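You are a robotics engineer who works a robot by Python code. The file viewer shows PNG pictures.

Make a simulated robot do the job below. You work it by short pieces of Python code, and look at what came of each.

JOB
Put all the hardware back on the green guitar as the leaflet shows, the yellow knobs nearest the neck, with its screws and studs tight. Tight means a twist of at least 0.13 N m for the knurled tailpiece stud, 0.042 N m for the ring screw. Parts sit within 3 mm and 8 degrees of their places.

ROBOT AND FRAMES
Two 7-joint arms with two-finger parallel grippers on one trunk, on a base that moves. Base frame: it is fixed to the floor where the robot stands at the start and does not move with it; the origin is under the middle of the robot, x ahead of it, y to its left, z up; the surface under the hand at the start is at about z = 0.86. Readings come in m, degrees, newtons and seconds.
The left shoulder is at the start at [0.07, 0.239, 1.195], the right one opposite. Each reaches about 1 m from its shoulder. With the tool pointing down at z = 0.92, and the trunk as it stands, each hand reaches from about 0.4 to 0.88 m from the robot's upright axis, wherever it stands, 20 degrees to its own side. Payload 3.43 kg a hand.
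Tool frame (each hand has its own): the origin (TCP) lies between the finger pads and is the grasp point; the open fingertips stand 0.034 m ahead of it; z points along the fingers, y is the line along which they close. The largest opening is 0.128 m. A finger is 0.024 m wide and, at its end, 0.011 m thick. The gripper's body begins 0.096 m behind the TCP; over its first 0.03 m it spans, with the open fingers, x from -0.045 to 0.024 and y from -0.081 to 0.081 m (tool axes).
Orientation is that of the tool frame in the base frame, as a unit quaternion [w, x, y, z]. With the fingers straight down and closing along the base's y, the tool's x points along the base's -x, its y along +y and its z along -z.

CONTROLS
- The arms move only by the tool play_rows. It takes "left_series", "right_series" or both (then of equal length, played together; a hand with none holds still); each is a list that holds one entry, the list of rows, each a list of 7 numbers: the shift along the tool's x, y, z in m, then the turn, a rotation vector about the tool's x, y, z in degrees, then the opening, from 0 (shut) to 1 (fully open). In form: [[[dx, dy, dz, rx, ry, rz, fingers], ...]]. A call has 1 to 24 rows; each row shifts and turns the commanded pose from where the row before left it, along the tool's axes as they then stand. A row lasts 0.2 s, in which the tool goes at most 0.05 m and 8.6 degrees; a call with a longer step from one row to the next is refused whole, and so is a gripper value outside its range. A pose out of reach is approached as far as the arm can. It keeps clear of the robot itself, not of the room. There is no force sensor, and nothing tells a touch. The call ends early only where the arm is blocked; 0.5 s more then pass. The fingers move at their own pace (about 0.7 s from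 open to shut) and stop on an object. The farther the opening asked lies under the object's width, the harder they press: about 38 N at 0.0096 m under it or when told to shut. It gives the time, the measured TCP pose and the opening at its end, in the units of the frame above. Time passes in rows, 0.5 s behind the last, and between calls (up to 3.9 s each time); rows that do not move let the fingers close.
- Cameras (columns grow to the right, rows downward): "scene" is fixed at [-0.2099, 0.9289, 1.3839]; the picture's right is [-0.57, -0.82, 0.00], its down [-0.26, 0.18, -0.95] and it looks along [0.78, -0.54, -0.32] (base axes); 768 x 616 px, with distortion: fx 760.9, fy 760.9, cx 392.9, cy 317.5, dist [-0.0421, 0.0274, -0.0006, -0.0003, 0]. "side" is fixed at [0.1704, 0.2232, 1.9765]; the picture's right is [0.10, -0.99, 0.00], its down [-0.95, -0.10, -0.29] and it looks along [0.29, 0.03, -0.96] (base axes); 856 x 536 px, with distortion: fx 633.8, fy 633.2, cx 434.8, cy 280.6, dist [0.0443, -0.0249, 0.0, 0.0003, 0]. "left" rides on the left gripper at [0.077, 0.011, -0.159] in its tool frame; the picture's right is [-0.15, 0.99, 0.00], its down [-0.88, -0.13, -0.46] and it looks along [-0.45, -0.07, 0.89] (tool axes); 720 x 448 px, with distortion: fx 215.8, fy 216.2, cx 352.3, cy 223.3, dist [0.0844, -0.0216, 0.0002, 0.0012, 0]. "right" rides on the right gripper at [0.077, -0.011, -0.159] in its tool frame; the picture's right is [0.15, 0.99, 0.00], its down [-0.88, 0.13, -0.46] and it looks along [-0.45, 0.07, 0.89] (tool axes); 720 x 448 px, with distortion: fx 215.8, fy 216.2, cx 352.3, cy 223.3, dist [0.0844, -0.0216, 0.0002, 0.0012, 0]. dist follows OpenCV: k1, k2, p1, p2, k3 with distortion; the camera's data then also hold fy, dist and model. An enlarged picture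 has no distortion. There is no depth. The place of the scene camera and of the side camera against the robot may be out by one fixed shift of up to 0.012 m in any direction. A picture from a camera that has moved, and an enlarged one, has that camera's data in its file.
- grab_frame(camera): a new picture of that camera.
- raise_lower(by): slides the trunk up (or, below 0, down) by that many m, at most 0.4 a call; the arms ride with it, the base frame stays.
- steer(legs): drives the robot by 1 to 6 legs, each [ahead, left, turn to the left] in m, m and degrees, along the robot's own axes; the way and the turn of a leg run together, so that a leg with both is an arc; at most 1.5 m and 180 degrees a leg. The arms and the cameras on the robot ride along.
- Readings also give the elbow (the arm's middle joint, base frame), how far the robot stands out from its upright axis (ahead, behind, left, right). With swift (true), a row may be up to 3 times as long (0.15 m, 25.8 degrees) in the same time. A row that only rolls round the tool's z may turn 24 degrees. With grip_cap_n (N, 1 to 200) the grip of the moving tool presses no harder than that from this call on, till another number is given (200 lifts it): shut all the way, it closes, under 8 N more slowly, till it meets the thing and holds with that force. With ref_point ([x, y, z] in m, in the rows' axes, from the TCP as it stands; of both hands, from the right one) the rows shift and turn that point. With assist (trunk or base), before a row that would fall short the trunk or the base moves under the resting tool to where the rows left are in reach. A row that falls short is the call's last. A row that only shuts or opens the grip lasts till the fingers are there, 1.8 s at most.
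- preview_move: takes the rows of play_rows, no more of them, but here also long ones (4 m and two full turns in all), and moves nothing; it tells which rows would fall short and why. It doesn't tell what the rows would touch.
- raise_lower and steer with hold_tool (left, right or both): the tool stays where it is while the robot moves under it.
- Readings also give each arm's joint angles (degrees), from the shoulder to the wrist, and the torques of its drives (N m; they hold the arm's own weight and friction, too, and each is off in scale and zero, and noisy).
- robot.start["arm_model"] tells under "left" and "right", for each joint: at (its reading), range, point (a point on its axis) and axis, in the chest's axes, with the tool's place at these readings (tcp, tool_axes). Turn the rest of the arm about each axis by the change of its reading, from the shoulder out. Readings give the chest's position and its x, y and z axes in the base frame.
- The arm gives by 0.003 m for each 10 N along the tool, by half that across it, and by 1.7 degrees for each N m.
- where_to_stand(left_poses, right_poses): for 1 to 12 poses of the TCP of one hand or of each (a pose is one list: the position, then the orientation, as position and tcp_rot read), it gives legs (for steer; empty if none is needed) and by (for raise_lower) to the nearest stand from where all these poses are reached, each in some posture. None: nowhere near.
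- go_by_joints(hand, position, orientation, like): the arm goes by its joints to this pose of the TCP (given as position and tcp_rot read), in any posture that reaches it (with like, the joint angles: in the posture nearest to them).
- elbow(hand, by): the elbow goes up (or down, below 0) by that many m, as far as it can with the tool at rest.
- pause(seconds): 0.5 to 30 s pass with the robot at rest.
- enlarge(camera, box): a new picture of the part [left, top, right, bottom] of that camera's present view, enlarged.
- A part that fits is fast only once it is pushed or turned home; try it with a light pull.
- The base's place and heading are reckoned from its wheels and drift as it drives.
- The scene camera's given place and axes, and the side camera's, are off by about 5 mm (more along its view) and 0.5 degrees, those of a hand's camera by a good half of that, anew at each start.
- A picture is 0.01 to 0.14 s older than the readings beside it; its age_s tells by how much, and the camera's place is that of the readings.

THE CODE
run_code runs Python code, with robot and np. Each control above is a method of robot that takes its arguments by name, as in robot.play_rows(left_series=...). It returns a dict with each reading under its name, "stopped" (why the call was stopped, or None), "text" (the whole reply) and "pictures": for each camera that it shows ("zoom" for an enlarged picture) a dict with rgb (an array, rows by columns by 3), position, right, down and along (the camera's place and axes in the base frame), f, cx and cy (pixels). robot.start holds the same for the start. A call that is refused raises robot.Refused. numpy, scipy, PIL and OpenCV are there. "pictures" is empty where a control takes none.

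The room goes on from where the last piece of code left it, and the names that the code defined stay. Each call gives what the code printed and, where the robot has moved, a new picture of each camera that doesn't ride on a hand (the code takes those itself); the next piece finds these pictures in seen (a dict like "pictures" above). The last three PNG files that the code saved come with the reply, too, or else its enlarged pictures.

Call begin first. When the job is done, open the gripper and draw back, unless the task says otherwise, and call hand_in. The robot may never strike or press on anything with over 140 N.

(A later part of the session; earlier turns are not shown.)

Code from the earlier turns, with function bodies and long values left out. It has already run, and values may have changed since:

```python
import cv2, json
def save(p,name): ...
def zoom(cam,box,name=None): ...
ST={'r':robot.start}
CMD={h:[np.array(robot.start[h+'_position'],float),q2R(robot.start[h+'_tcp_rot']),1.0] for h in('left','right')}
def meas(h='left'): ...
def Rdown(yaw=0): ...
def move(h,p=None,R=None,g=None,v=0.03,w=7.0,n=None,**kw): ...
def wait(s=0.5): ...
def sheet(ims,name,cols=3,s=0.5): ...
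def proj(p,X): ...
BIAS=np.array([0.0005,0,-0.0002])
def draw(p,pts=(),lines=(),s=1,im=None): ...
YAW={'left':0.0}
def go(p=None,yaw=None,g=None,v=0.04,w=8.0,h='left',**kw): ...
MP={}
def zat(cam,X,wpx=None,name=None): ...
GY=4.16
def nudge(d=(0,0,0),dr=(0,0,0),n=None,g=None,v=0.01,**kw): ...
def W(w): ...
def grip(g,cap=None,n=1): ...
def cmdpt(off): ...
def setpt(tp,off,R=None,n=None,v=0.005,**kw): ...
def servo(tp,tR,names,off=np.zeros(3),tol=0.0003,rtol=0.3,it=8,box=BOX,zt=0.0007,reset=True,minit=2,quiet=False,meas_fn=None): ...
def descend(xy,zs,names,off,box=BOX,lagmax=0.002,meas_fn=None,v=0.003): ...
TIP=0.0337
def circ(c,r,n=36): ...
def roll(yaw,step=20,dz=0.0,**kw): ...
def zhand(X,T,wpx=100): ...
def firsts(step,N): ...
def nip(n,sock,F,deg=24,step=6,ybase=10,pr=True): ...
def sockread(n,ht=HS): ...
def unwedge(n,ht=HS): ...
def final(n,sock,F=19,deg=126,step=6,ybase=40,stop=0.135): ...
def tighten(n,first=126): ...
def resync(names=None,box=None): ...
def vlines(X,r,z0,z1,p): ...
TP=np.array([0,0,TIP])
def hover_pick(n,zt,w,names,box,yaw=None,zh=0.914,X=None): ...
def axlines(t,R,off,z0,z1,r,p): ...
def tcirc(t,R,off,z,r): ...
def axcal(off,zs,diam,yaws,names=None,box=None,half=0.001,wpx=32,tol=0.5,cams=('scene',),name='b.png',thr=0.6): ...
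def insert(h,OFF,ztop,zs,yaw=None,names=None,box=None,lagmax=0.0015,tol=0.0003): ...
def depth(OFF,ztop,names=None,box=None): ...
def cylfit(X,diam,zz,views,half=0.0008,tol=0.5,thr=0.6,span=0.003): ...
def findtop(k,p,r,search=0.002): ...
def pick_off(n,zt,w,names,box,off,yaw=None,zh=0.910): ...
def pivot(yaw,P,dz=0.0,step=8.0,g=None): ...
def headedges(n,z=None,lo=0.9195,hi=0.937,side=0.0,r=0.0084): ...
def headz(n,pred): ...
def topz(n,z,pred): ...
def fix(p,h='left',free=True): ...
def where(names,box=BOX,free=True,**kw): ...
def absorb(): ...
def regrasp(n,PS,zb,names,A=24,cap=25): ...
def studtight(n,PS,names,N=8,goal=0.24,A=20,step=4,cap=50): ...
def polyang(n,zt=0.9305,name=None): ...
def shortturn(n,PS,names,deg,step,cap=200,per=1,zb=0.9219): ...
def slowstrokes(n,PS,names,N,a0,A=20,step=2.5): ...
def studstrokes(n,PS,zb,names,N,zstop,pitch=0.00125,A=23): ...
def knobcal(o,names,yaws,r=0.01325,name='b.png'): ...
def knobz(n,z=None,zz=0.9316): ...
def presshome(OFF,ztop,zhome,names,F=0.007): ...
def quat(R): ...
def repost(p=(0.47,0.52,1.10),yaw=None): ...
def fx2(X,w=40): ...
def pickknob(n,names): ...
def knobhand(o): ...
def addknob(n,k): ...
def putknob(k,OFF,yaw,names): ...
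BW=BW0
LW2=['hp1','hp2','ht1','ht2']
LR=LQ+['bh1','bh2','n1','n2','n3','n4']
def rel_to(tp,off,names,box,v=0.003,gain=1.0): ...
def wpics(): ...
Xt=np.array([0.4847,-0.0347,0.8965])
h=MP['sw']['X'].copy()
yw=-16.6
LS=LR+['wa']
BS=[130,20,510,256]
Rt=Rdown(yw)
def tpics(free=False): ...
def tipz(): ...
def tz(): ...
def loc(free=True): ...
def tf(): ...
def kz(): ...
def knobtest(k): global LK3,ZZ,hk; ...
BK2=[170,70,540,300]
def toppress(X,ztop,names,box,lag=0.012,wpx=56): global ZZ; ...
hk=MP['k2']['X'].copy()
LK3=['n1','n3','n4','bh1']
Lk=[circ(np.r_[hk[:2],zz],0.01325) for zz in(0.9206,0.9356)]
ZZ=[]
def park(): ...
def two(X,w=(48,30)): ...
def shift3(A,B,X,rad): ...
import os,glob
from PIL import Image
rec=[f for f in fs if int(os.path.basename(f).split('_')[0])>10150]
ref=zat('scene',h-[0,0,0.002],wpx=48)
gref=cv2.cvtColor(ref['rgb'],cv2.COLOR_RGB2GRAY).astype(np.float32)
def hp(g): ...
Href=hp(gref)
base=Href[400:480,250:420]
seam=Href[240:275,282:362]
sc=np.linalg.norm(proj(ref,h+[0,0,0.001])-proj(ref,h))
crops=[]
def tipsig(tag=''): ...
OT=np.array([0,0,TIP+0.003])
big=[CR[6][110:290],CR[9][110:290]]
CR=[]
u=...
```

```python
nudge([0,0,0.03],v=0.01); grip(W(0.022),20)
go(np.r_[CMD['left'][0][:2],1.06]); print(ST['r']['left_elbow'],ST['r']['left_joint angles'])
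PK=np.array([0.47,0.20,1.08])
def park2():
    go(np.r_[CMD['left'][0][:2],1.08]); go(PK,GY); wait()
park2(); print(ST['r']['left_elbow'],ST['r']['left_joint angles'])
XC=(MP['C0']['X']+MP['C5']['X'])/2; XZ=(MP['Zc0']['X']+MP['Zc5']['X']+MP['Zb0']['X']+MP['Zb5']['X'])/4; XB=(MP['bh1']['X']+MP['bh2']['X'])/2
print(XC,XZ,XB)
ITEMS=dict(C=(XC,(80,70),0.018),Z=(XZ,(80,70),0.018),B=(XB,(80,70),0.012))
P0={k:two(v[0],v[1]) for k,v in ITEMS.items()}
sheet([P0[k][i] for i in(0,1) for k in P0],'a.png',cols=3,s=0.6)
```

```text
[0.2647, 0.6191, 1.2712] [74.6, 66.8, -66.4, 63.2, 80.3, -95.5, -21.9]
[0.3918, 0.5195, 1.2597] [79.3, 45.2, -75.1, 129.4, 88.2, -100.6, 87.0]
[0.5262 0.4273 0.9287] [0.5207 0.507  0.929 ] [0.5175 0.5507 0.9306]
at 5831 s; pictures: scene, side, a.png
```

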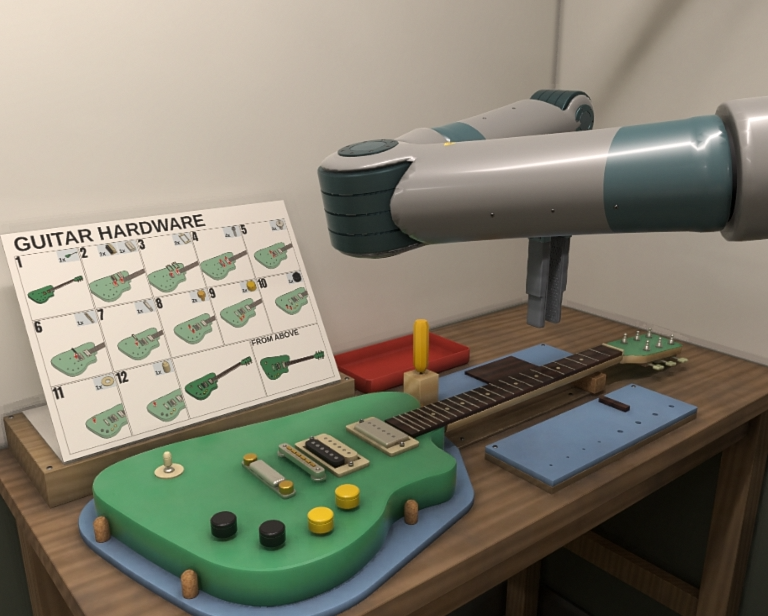

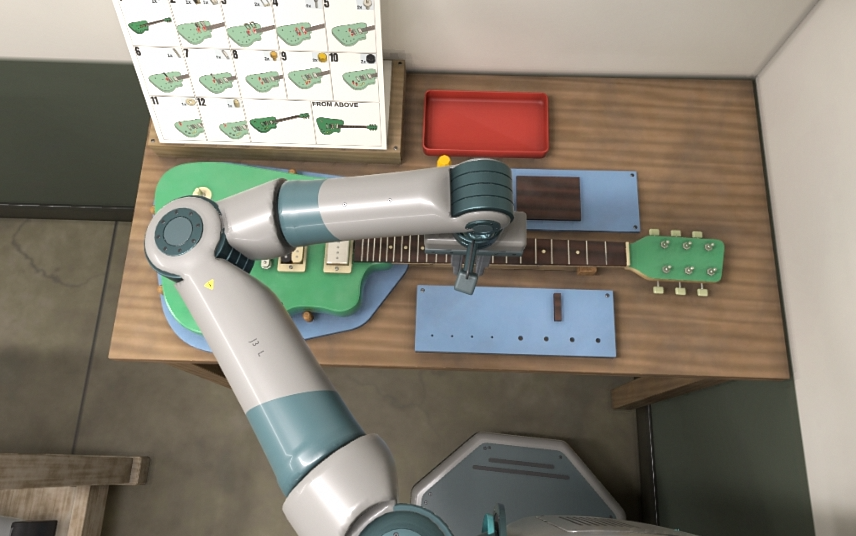

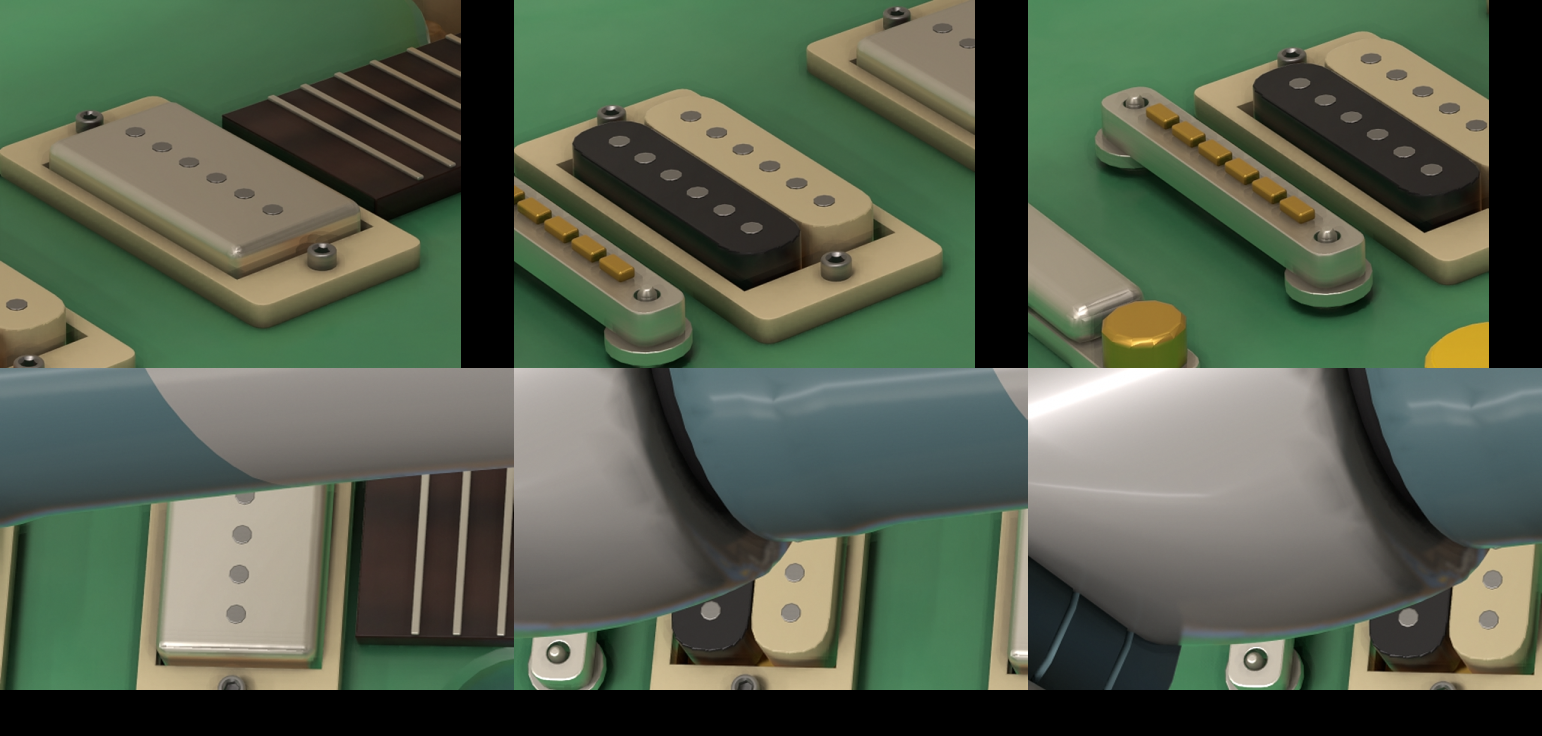

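```python
def shift1(p,q,X,rad):
    uv=proj(p,X); s=np.linalg.norm(proj(p,X+np.array(p['right'])*rad)-uv)
    ga,gb=[cv2.GaussianBlur(cv2.cvtColor(i['rgb'],cv2.COLOR_RGB2GRAY).astype(np.float32),(0,0),1.5) for i in(p,q)]
    ga,gb=[np.sqrt(np.hypot(cv2.Sobel(g,cv2.CV_32F,1,0),cv2.Sobel(g,cv2.CV_32F,0,1))) for g in(ga,gb)]
    m=np.zeros(ga.shape,np.uint8); cv2.circle(m,(int(uv[0]),int(uv[1])),int(s),1,-1)
    c,Wm=cv2.findTransformECC(ga,gb,np.eye(2,3,dtype=np.float32),cv2.MOTION_TRANSLATION,(3,100,1e-5),m,5)
    return (Wm[:,2]*rad*1e3/s*[1,-1]).round(2),round(c,2)
def rawpress(X,ztop,lag=0.008):
    go([X[0],X[1],CMD['left'][0][2]]); go([X[0],X[1],ztop+TIP+0.012]); wait(); resync(); move('left',R=Rdown(YAW['left']))
    go([X[0],X[1],ztop+TIP+0.004],v=0.005); wait()
    try: t,R=where(LR,BW); a=t+R@TP
    except Exception as e: a=meas('left')[0]-BIAS+meas('left')[1]@TP
    print('  above',((a-np.r_[X[:2],ztop])*1e3).round(1),ST['r']['left_joint torques'][:3])
    nudge(np.r_[(X-a)[:2],0],v=0.003)
    for d in (0.002,lag):
        go(np.r_[CMD['left'][0][:2],ztop+TIP-d],v=0.002); wait(); print('  tips z %.4f lag %.1f'%(meas('left')[0][2]-TIP,(meas('left')[0][2]-CMD['left'][0][2])*1e3),ST['r']['left_joint torques'][:3])
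    go(np.r_[CMD['left'][0][:2],ztop+TIP+0.004],v=0.003); go(np.r_[CMD['left'][0][:2],1.0],v=0.02)
grip(0,20); go([XC[0],XC[1],1.08]); go([XC[0],XC[1],1.0])
rawpress(XC,0.9287); rawpress(XZ,0.9288); rawpress(XB,0.9325)
park2()
P1={k:two(v[0],v[1]) for k,v in ITEMS.items()}
for k,v in ITEMS.items(): print(k,shift1(P0[k][0],P1[k][0],v[0],v[2]))
for n in('bh1','bh2'): print(n,shift1(P0['B'][0],P1['B'][0],MP[n]['X']-[0,0,0.009],0.008))
sheet([P1[k][0] for k in P1],'a.png',cols=3,s=0.6)
```

```text
resync [-1.1 -1.5 -0.6] [ 0.   -0.11 -0.03]
  above [-1.1  0.7  5.2] [13.87, 6.48, 9.14]
  tips z 0.9286 lag 1.9 [13.48, 6.18, 8.45]
  tips z 0.9286 lag 7.9 [9.67, 3.78, 4.88]
resync [0.3 1.3 0.9] [ 0.   -0.11 -0.  ]
  above [-1.2 -0.3  3.7] [12.59, 8.18, 9.16]
  tips z 0.9286 lag 1.8 [11.96, 7.21, 8.18]
  tips z 0.9286 lag 7.8 [8.17, 3.2, 5.15]
resync [-0.4 -1.4  0.5] [ 0.   -0.11 -0.  ]
  above [-0.2  0.3  4.7] [12.31, 7.62, 8.91]
  tips z 0.9326 lag 2.1 [10.35, 6.3, 7.74]
  tips z 0.9325 lag 8.0 [6.27, 5.83, 4.61]
C (array([-0.18,  0.06]), 0.99)
Z (array([0.07, 0.03]), 1.0)
B (array([-0.2 ,  0.05]), 0.99)
bh1 (array([-0.12,  0.01]), 0.99)
bh2 (array([-0.19,  0.03]), 0.99)
at 5883 s; pictures: scene, side, a.png
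```

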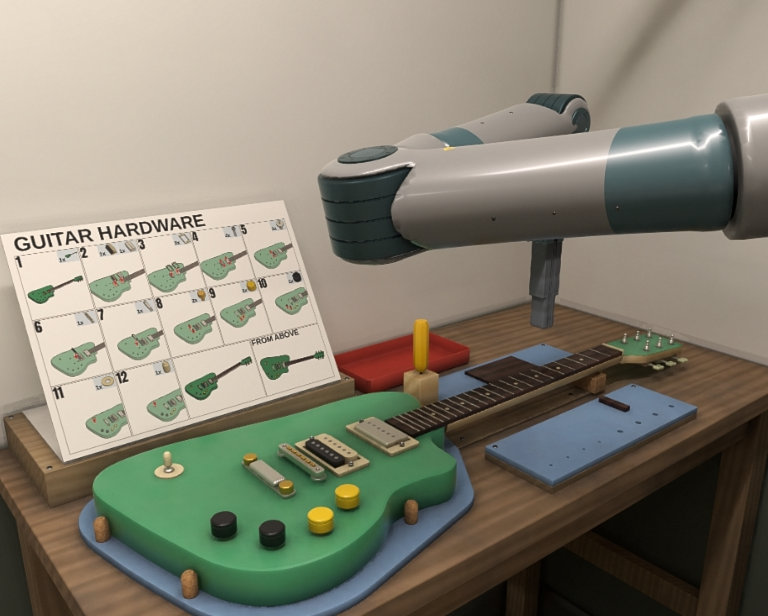

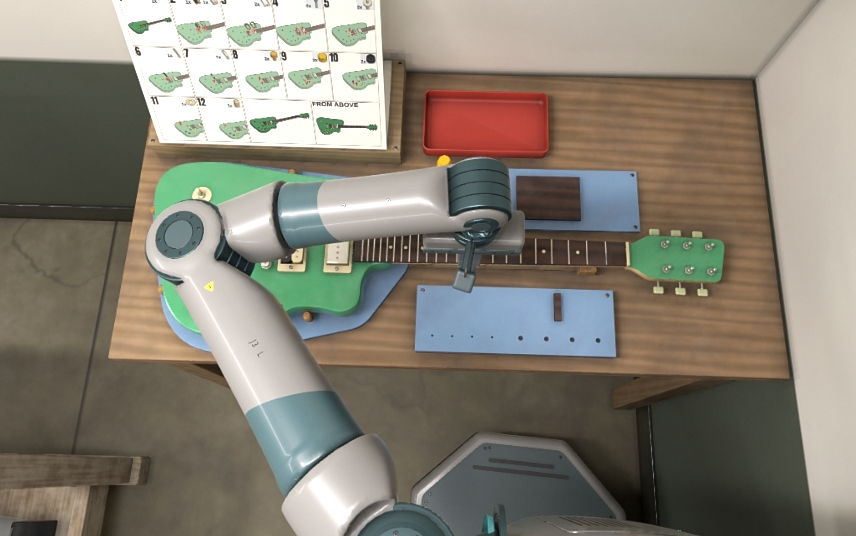

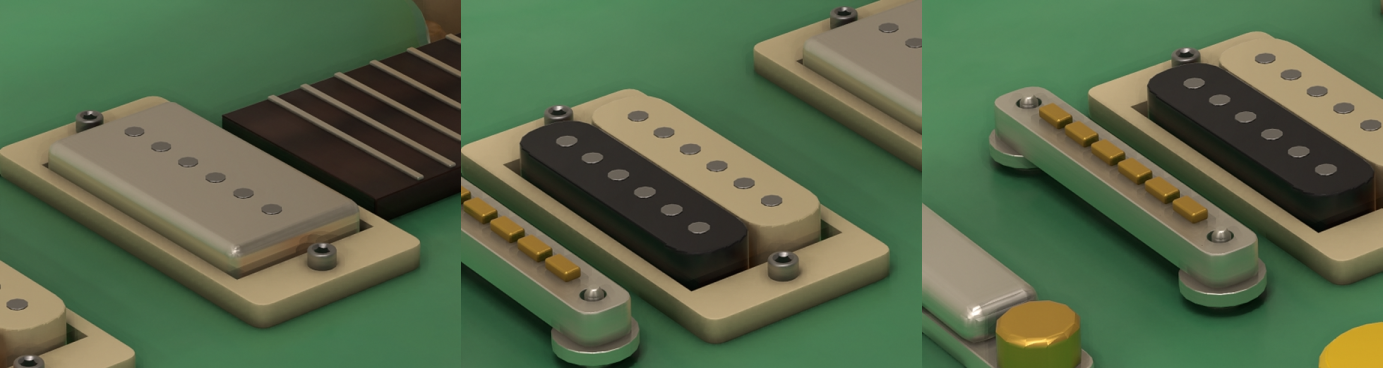

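```python
ims=[]
for n,X in (('bh1',MP['bh1']['X']),('bh2',MP['bh2']['X'])):
    z=zat('scene',np.r_[X[:2],0.923],wpx=36); ims.append(draw(z,lines=[circ(np.r_[X[:2],0.9166],0.008)]))
for n in('Tn','Tf'):
    X=MP[n]['X']; print(n,X); z=zat('scene',np.r_[X[:2],0.923],wpx=40); ims.append(draw(z,lines=[circ(np.r_[X[:2],0.9166],0.008)]))
sheet(ims,'a.png',cols=2,s=0.8)
z=zoom('scene',[235,205,305,261]); save(z,'b.png')
print(MP['bn'],MP['bf'],MP['wn'])
```

```text
Tn [0.4729 0.5943 0.9305]
Tf [0.5547 0.6002 0.9305]
{'X': array([0.4729, 0.5943, 0.9196]), 'r': 0.0042, 'key': 'g'} {'X': array([0.5547, 0.6002, 0.9196]), 'r': 0.0042, 'key': 'g'} {'X': array([0.4799, 0.5482, 0.9227]), 'r': 0.009}
at 5883 s; pictures: a.png, b.png
```

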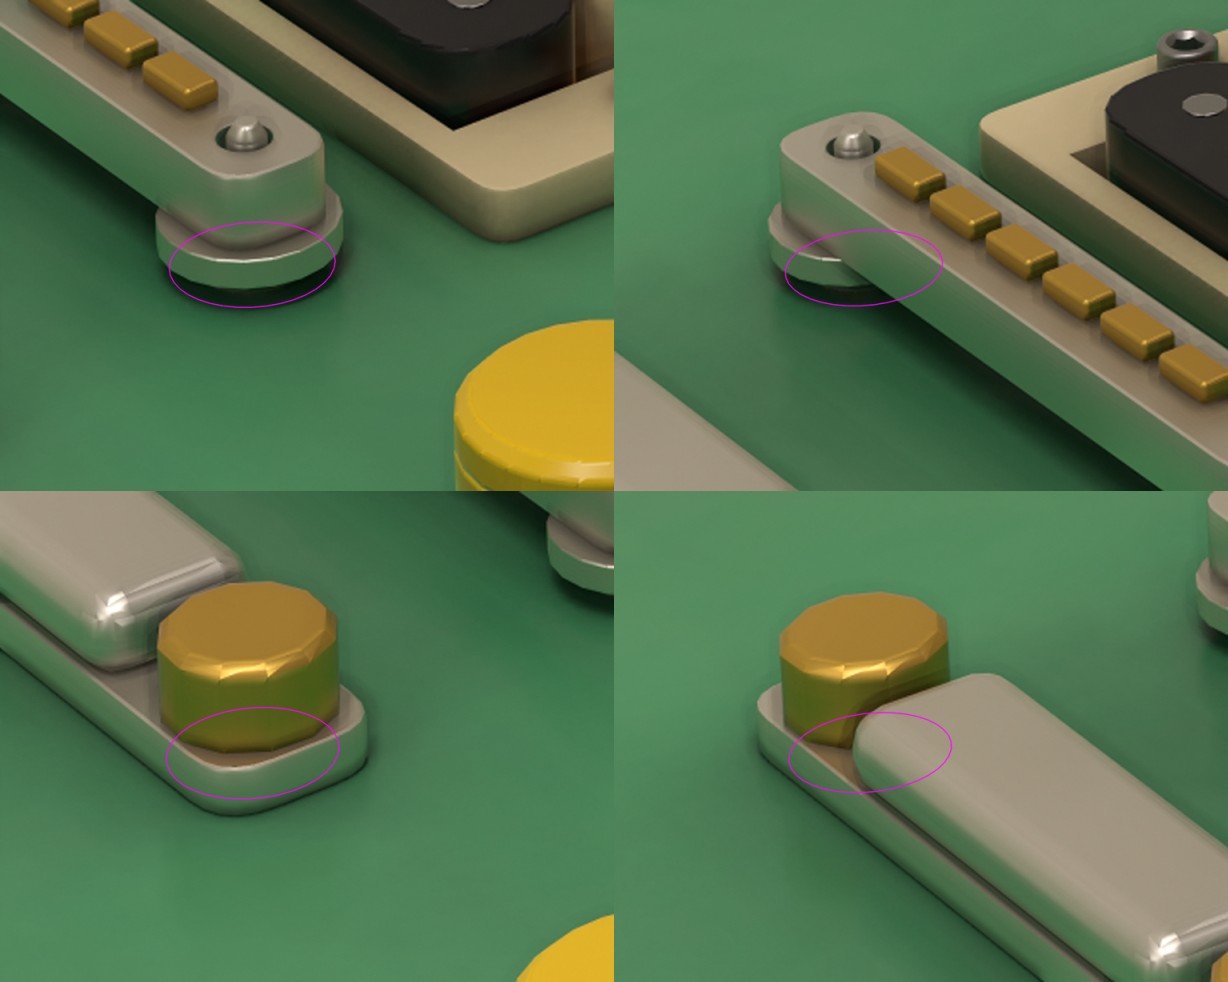

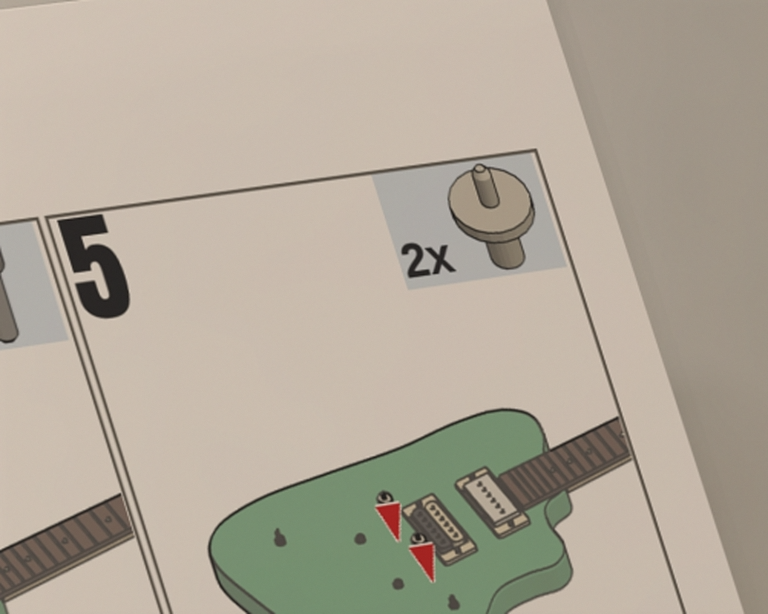

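```python
go([0.50,0.45,1.08]); go([0.58,0.66,1.06],yw,g=W(0.022)); go([h[0],h[1],0.99]); wait(); resync(); move('left',R=Rdown(YAW['left'])); print(ST['r']['left_elbow'])
OT=np.array([0,0,TIP+0.004]); CR=[]
servo([h[0],h[1],0.943],Rt,LS,OT,box=BS,minit=3,it=4,tol=0.0004,quiet=True)
t,R=servo([h[0],h[1],0.9266],Rt,LS,OT,box=BS,minit=2,it=7,tol=0.0003,quiet=True,reset=False)
grip(W(0.014)); grip(0,25); tz()
for k in range(4):
    nudge([0,0,0.002],v=0.002); wait(); a=tz()
    if a[2]>0.9295: break
else: raise RuntimeError('tip still holds')
nudge([0,0,0.016],v=0.004); wait()
t,R=where(LS,BS); q=zhand(t+R@[0,0,0.03],(t,R),wpx=44)
Lh=[tcirc(t,R,OT,OT[2],0.00475),tcirc(t,R,OT,OT[2]-0.01,0.00475),tcirc(t,R,OT,OT[2]-0.016,0.003)]
z=zat('scene',t+R@OT-[0,0,0.004],wpx=56)
sheet([draw(q,lines=Lh),draw(z,lines=Lh)],'c.png',cols=2,s=1)
```

```text
resync [ 1.1  1.5 -0.1] [0.02 0.11 0.02]
[0.263, 0.6203, 1.2543]
  servo 3 e [-0.34 -0.25  0.17] rot [ 0.01 -0.08 -0.02] b [-0.53  0.31 -0.44] 10 1.02
  servo 6 e [ 0.07 -0.13  0.25] rot [-0.05 -0.16  0.03] b [-0.3   0.04 -0.87] 8 1.15
  cmd 0.9265 est 0.9261 meas 0.9262 lag -0.5 xy [ 0.42 -1.02] tq [14.75, 7.37, 7.47, 0.94]
  cmd 0.9285 est 0.9292 meas 0.9291 lag 0.6 xy [-0.12  0.42] tq [15.79, 7.24, 7.8, 0.32]
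  cmd 0.9305 est 0.9312 meas 0.9306 lag 0.7 xy [-0.18  0.77] tq [16.08, 8.46, 7.8, 0.1]
at 5915 s; pictures: scene, side, c.png
```

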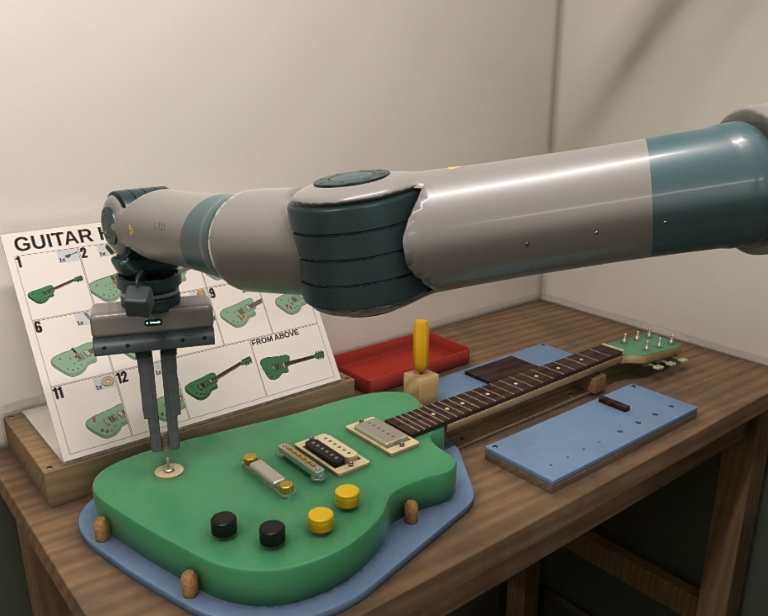

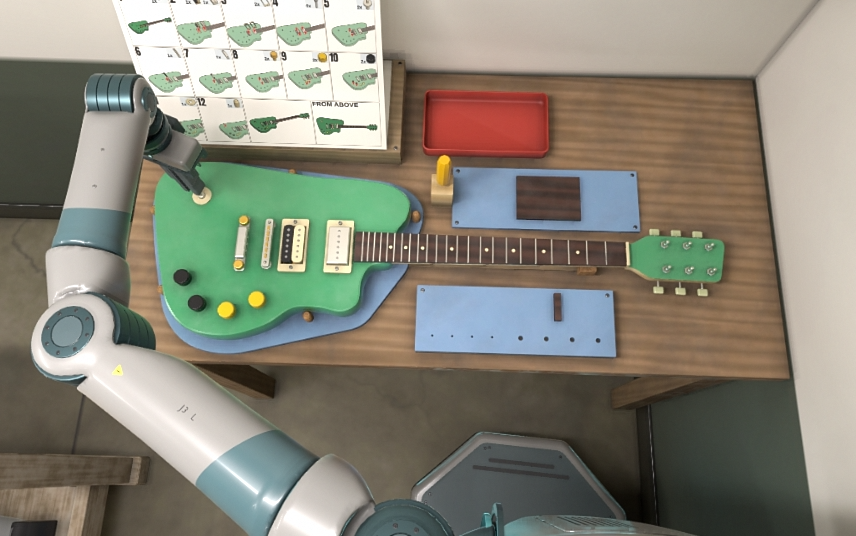

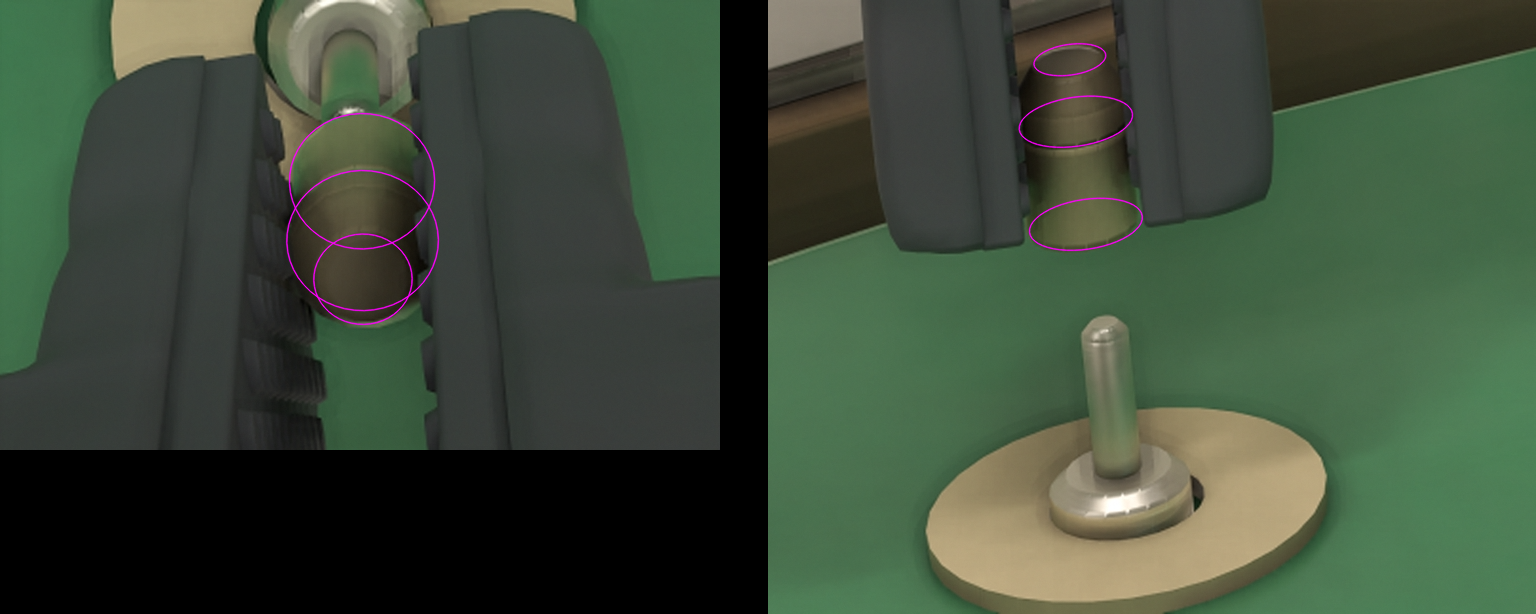

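```python
go(np.r_[CMD['left'][0][:2],1.06]); go([0.50,0.40,1.08],GY); go([0.47,0.0,1.06]); go([Xt[0],Xt[1],0.945]); wait(); resync(); move('left',R=Rdown(YAW['left'])); print(ST['r']['left_elbow'])
Rg=Rdown(GY)
servo([Xt[0],Xt[1],0.886],Rg,LW2,OT,box=BW,minit=3,it=4,tol=0.0006,quiet=True)
t,R,ok=descend(Xt,[0.883,0.881,0.8795,0.878],LW2,OT,BW,lagmax=0.0012,v=0.002)
grip(W(0.0135),7); wait(); grip(W(0.024)); wait()
nudge([0,0,0.025],v=0.01); wait()
t,R=where(LW2,BW); q=zhand(Xt,(t,R),wpx=50); save(draw(q,lines=[circ(Xt,0.003),circ(Xt-[0,0,0.016],0.00475)]),'c.png')
z=zat('scene',Xt-[0,0,0.006],wpx=32,name='b.png')
```

```text
resync [-1.9 -0.7 -0.7] [ 0.11  0.12 -0.38]
[0.4757, 0.3011, 1.182]
  servo 2 e [-0.23  0.52 -0.08] rot [ 0.17  0.19 -0.17] b [-0.16 -0.01 -0.47] 3 0.05
  z cmd 0.8830 act 0.8827 dev [ 0.13 -0.23 -0.32] tilt [-0.21 -0.14  0.1 ] w 0.0085 3
  z cmd 0.8810 act 0.8806 dev [ 0.27  0.27 -0.38] tilt [-0.21 -0.04  0.08] w 0.0085 3
  z cmd 0.8795 act 0.8805 dev [ 0.59 -0.17  1.02] tilt [-0.22 -0.14  0.08] w 0.0085 3
  z cmd 0.8780 act 0.8806 dev [ 0.57 -0.21  2.58] tilt [-0.16 -0.17  0.07] w 0.0085 3
  contact
at 5940 s; pictures: scene, side, c.png, b.png
```

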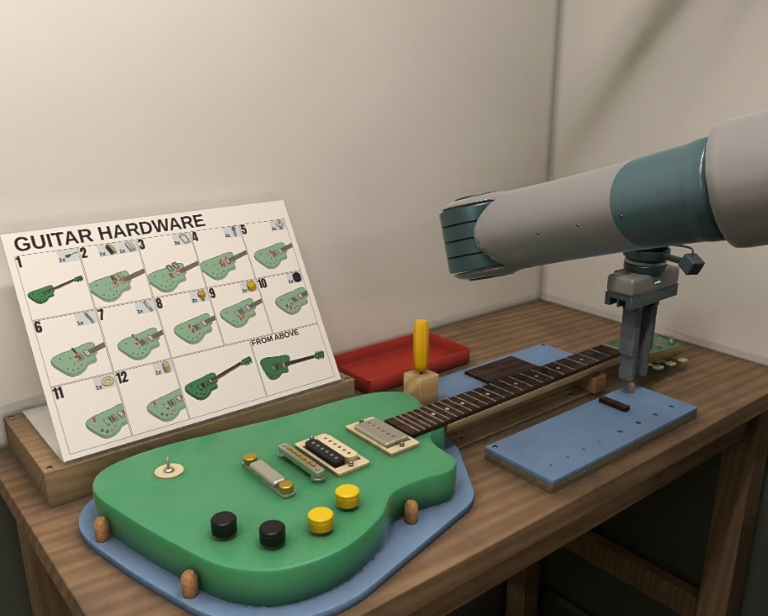

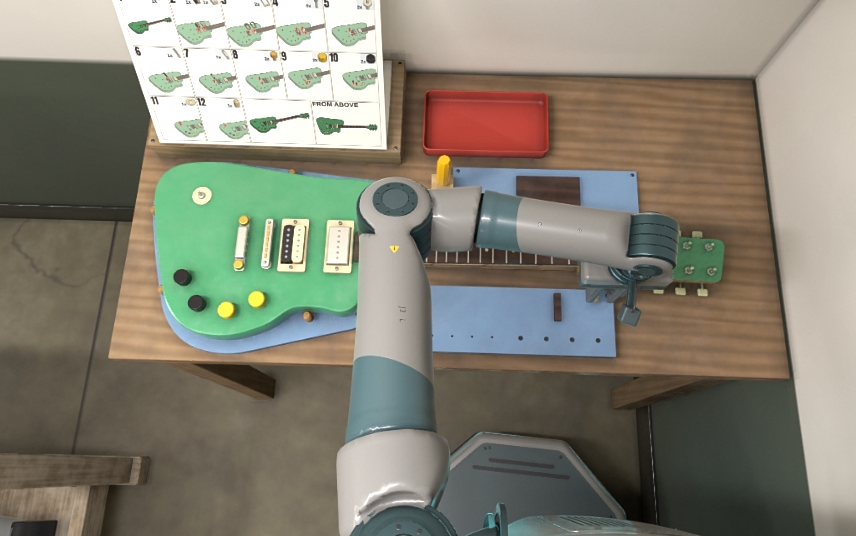

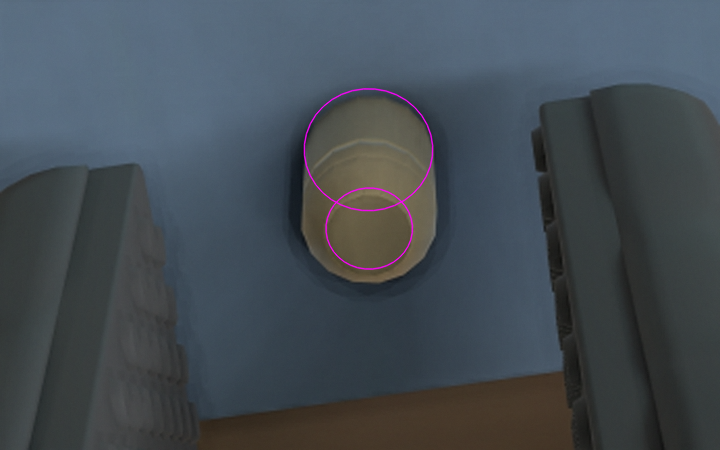

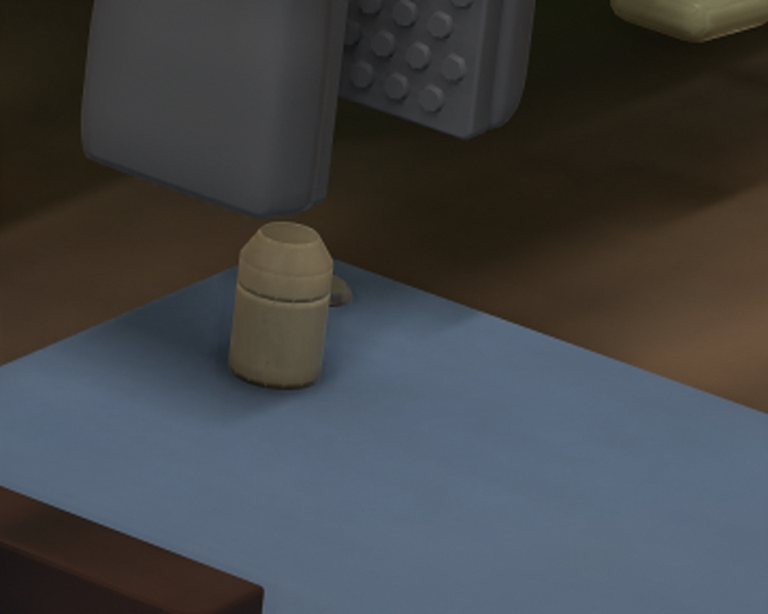

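```python
Xt=np.array([0.4852,-0.0347,0.8965]); MP['tip']['X']=Xt.copy()
go(np.r_[CMD['left'][0][:2],1.06]); go([0.47,0.30,1.08]); go([0.44,0.53,1.04],yw); wait(); print(ST['r']['left_elbow'],ST['r']['left_joint angles'])
if ST['r']['left_elbow'][2]<1.25:
    ST['r']=robot.elbow(hand='left',by=0.05); print(ST['r']['left_elbow'],ST['r']['left_joint angles'])
wait(); resync(); move('left',R=Rdown(YAW['left']))
def setk(k):
    global hk,LK3,Lk
    hk=MP[k]['X'].copy(); LK3=[n for n in('n1','n2','n3','n4') if n[1]!=k[1]]+['bh1']; Lk=[circ(np.r_[hk[:2],zz],0.01325) for zz in(0.9206,0.9356)]
def kat():
    grip(W(0.035))
    if np.linalg.norm(CMD['left'][0][:2]-hk[:2])>0.005:
        go(np.r_[CMD['left'][0][:2],max(0.985,CMD['left'][0][2])],v=0.01); go([hk[0],hk[1],0.985]); wait()
    servo([hk[0],hk[1],0.942],Rt,LK3,TP,box=BK2,minit=3,it=4,tol=0.0004,quiet=True)
    servo([hk[0],hk[1],0.9246],Rt,LK3,TP,box=BK2,minit=2,it=7,tol=0.0003,quiet=True,reset=False)
def kweak():
    global ZZ
    kat(); ZZ=[]; kz(); grip(W(0.031)); grip(0,1); wait(1.5)
    nudge([0,0,0.003],v=0.001); wait(); kz()
    Xm=np.r_[hk[:2],0.929]; s=shift1(ZZ[0],ZZ[1],Xm,0.010); print('  under pull',s)
    if s[0][1]>0.5: nudge([0,0,-0.003],v=0.002); wait()
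    grip(W(0.035)); wait(); kz(); print('  after',shift1(ZZ[0],ZZ[2],Xm,0.010))
    return [draw(z,lines=Lk)[40:520,130:640] for z in ZZ]
IM=[]
setk('k1'); toppress(hk,0.9359,LK3,BK2,lag=0.008); IM+=kweak()
setk('k2'); IM+=kweak()
sheet(IM,'b.png',cols=3,s=0.7)
```

```text
[0.1229, 0.6681, 1.3041] [70.8, 87.0, -75.9, 116.3, 86.9, -85.3, 12.9]
resync [-2.9 -1.  -1.2] [-0.36 -0.14  0.16]
  servo 1 e [-0.44 -0.1   0.28] rot [-0.02 -0.02 -0.18] b [-0.85  1.43  0.33] 3 0.33
  servo 3 e [-0.    0.38 -0.16] rot [-0.1   0.03 -0.16] b [-0.83  0.92  0.65] 3 0.12
  est 0.9374 lag 4.5 [ 0.38 -0.26] [4.47, 6.71, 5.16, 0.75]
  est 0.9373 lag 6.9 [ 0.41 -0.25] [3.77, 6.16, 5.07, 0.33]
  est 0.9373 lag 9.4 [ 0.42 -0.25] [2.91, 5.32, 3.76, 0.68]
  servo 3 e [-0.24  0.42  0.01] rot [ 0.02 -0.17  0.36] b [-0.94  0.6   0.84] 4 0.11
  servo 6 e [ 0.04 -0.41  0.65] rot [-0.14 -0.01 -0.16] b [-0.82  1.    0.67] 4 0.52
  cmd 0.9246 est 0.9239 lag -0.6 xy [-0.04  0.42] tq [7.36, 8.74, 8.59, 1.38] w 0.035
  cmd 0.9276 est 0.9255 lag -2.1 xy [-0.13 -0.22] tq [9.13, 10.33, 10.28, 0.22] w 0.0267
  under pull (array([-0.01,  0.01]), 0.96)
  cmd 0.9276 est 0.9272 lag -0.4 xy [0.37 0.89] tq [7.56, 9.03, 8.28, 1.6] w 0.0349
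  after (array([-0.01,  0.  ]), 0.99)
  servo 2 e [0.  0.4 0. ] rot [ 0.1   0.05 -0.09] b [-1.32  0.14  1.74] 2 0.03
  servo 5 e [-0.27  0.05 -0.17] rot [-0.01  0.02 -0.09] b [-0.94  0.7   1.55] 2 0.04
  cmd 0.9247 est 0.9248 lag 0.1 xy [ 0.25 -0.04] tq [6.82, 10.7, 8.43, 0.85] w 0.0349
  cmd 0.9277 est 0.9254 lag -2.3 xy [ 0.42 -0.26] tq [7.94, 11.87, 10.08, 0.58] w 0.0272
  under pull (array([-0.03,  0.02]), 0.97)
  cmd 0.9277 est 0.9272 lag -0.4 xy [0.27 0.49] tq [6.24, 10.68, 8.4, 0.5] w 0.0352
  after (array([-0.03,  0.  ]), 0.98)
at 6013 s; pictures: scene, side, b.png
```

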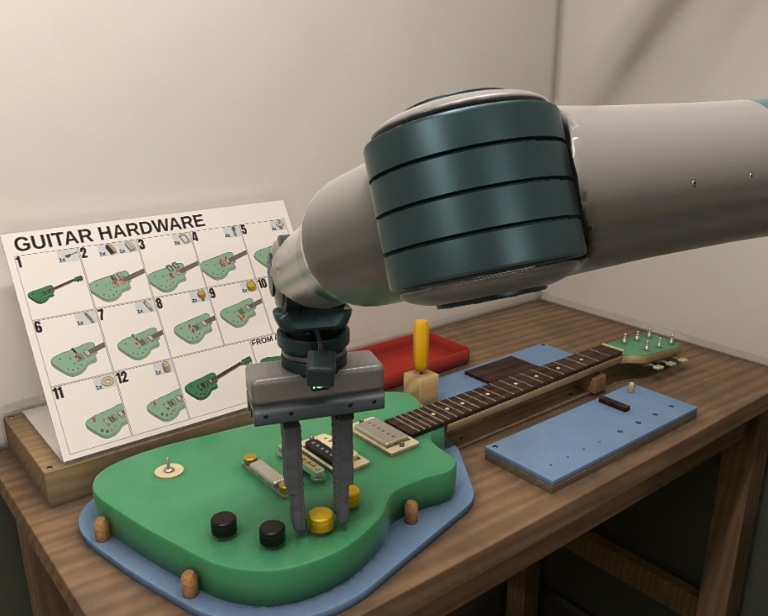

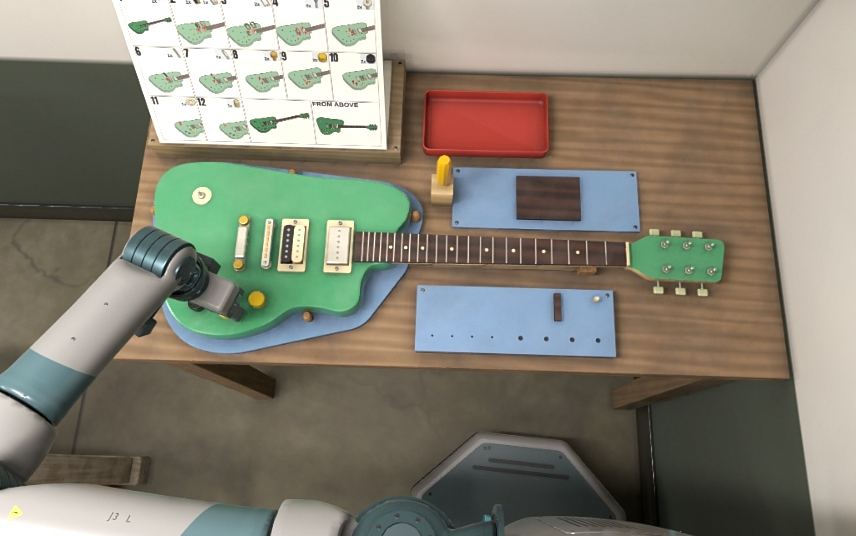

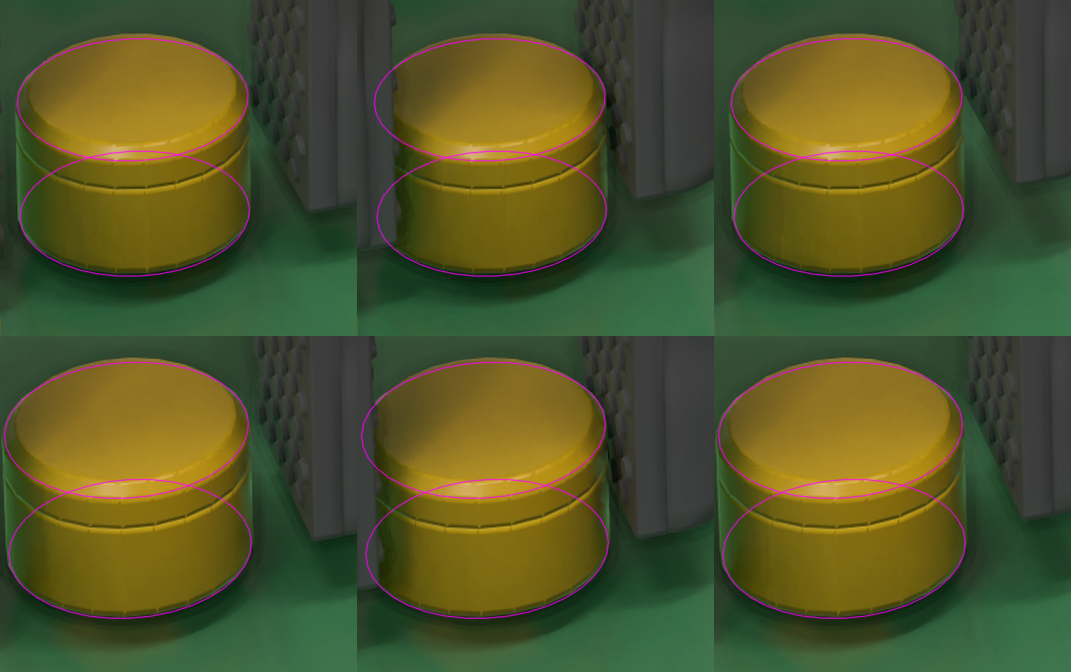

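```python
def kredo(k):
    global ZZ
    setk(k); kat(); ZZ=[]; grip(W(0.031)); grip(0,10); a0=kz(); c0=cmdpt(TP).copy()
    for i in range(4):
        nudge([0,0,0.002 if i else 0.003],v=0.002); wait(); a=kz()
        if a[2]-a0[2]>0.0042: break
    wait(2.0); im=[draw(ZZ[-1],lines=Lk)[40:520,130:640]]
    setpt(c0-[0,0,0.001],TP,v=0.002); wait(); kz(); grip(W(0.035)); wait(); z0=zat('scene',hk-[0,0,0.002],wpx=56)
    toppress(hk,0.9359,LK3,BK2,lag=0.009)
    im+=kweak(); print(k,'vs before the push',shift1(z0,ZZ[2],np.r_[hk[:2],0.929],0.010))
    return im
IM=kredo('k3')+kredo('k4')
sheet(IM,'b.png',cols=4,s=0.7)
```

```text
servo 1 e [-0.17 -0.17 -0.41] rot [-0.25  0.13 -0.02] b [-1.67  1.09  2.23] 1 0.01
  servo 3 e [-0.53  0.5   0.47] rot [-0.19  0.07  0.05] b [-1.15  0.68  1.6 ] 1 0.0
  servo 2 e [-0.17 -0.06 -0.18] rot [-0.21  0.02 -0.06] b [-1.27  0.89  2.06] 1 0.0
  cmd 0.9246 est 0.9245 lag -0.1 xy [ 0.54 -0.14] tq [6.24, 11.38, 7.86, 1.41] w 0.0258
  cmd 0.9276 est 0.9246 lag -3.0 xy [ 0.5  -0.07] tq [7.96, 12.96, 10.07, 1.03] w 0.0258
  cmd 0.9296 est 0.9291 lag -0.5 xy [ 0.5  -0.54] tq [6.37, 11.38, 8.34, 0.65] w 0.0258
  cmd 0.9236 est 0.9241 lag 0.4 xy [0.36 0.43] tq [5.62, 13.04, 8.03, -1.13] w 0.0258
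  servo 1 e [-0.2  -0.19  0.61] rot [-0.01  0.12  0.04] b [-0.83  0.26  0.58] 3 0.09
  servo 2 e [-0.1  -0.44 -0.28] rot [-0.06  0.08 -0.11] b [-0.83  0.6   1.16] 3 0.29
  est 0.9365 lag 3.6 [-0.08  0.2 ] [4.95, 10.18, 6.94, 0.27]
  est 0.9365 lag 6.6 [-0.06  0.26] [3.24, 9.61, 5.18, -1.01]
  est 0.9364 lag 9.5 [-0.06  0.28] [1.58, 7.58, 3.49, -0.95]
  servo 3 e [-0.51  0.53 -0.13] rot [-0.   -0.05  0.05] b [-0.53  0.43  2.15] 1 0.0
  servo 6 e [ 0.5   0.17 -0.07] rot [-0.02  0.07 -0.09] b [-1.69  1.12  2.12] 1 0.0
  cmd 0.9246 est 0.9247 lag 0.1 xy [-0.49 -0.18] tq [6.54, 12.13, 9.19, 0.49] w 0.0349
  cmd 0.9276 est 0.9266 lag -1.0 xy [0.36 0.07] tq [8.14, 13.26, 9.77, -1.11] w 0.0266
  under pull (array([ 0.07, -0.  ]), 0.98)
  cmd 0.9276 est 0.9272 lag -0.4 xy [0.03 0.88] tq [6.62, 12.31, 9.14, 0.03] w 0.0345
  after (array([ 0.1, -0. ]), 0.99)
k3 vs before the push (array([0.44, 0.64]), 0.98)
  servo 3 e [ 0.43  0.21 -0.75] rot [-0.24 -0.    0.03] b [-1.12  0.87  1.65] 4 0.18
  servo 5 e [-0.17 -0.2   0.27] rot [0.16 0.29 0.08] b [-0.73  1.1   1.72] 3 0.12
  cmd 0.9246 est 0.9241 lag -0.6 xy [-0.34 -0.36] tq [8.55, 13.26, 9.46, -0.56] w 0.0267
  cmd 0.9276 est 0.9285 lag 0.8 xy [ 0.09 -0.  ] tq [7.61, 11.8, 8.75, -0.03] w 0.0267
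  cmd 0.9236 est 0.9238 lag 0.2 xy [0.02 0.05] tq [8.78, 12.45, 8.86, -0.42] w 0.0267
  servo 2 e [ 0.05 -0.13  0.43] rot [-0.11  0.14 -0.02] b [-0.38  1.32  0.96] 3 0.14
  est 0.9369 lag 4.0 [-0.36 -0.19] [5.67, 10.27, 6.54, -0.22]
  est 0.9368 lag 6.9 [-0.13 -0.28] [4.41, 8.11, 5.13, 0.01]
  est 0.9363 lag 9.4 [-0.33 -0.12] [2.99, 7.88, 3.43, 0.46]
  servo 1 e [0.16 0.14 0.3 ] rot [-0.07  0.12  0.03] b [-1.14  0.7   1.23] 4 0.26
  servo 3 e [-0.11 -0.44  0.38] rot [-0.05  0.12 -0.07] b [-0.98  1.48  1.16] 4 0.42
  servo 6 e [0.09 0.68 0.08] rot [ 0.    0.07 -0.06] b [-1.03  0.56  1.15] 3 0.11
  cmd 0.9246 est 0.9245 lag -0.1 xy [-0.08 -0.68] tq [8.51, 13.05, 8.73, 0.02] w 0.0349
  cmd 0.9276 est 0.9271 lag -0.5 xy [-0.1  -0.23] tq [10.09, 14.64, 10.34, -0.6] w 0.0266
  under pull (array([-0.03,  0.01]), 0.99)
  cmd 0.9276 est 0.9277 lag 0.1 xy [-0.13 -0.32] tq [8.12, 13.46, 8.8, 0.46] w 0.0349
  after (array([ 0., -0.]), 0.99)
k4 vs before the push (array([0.35, 0.32]), 0.98)
at 6139 s; pictures: scene, side, b.png
```

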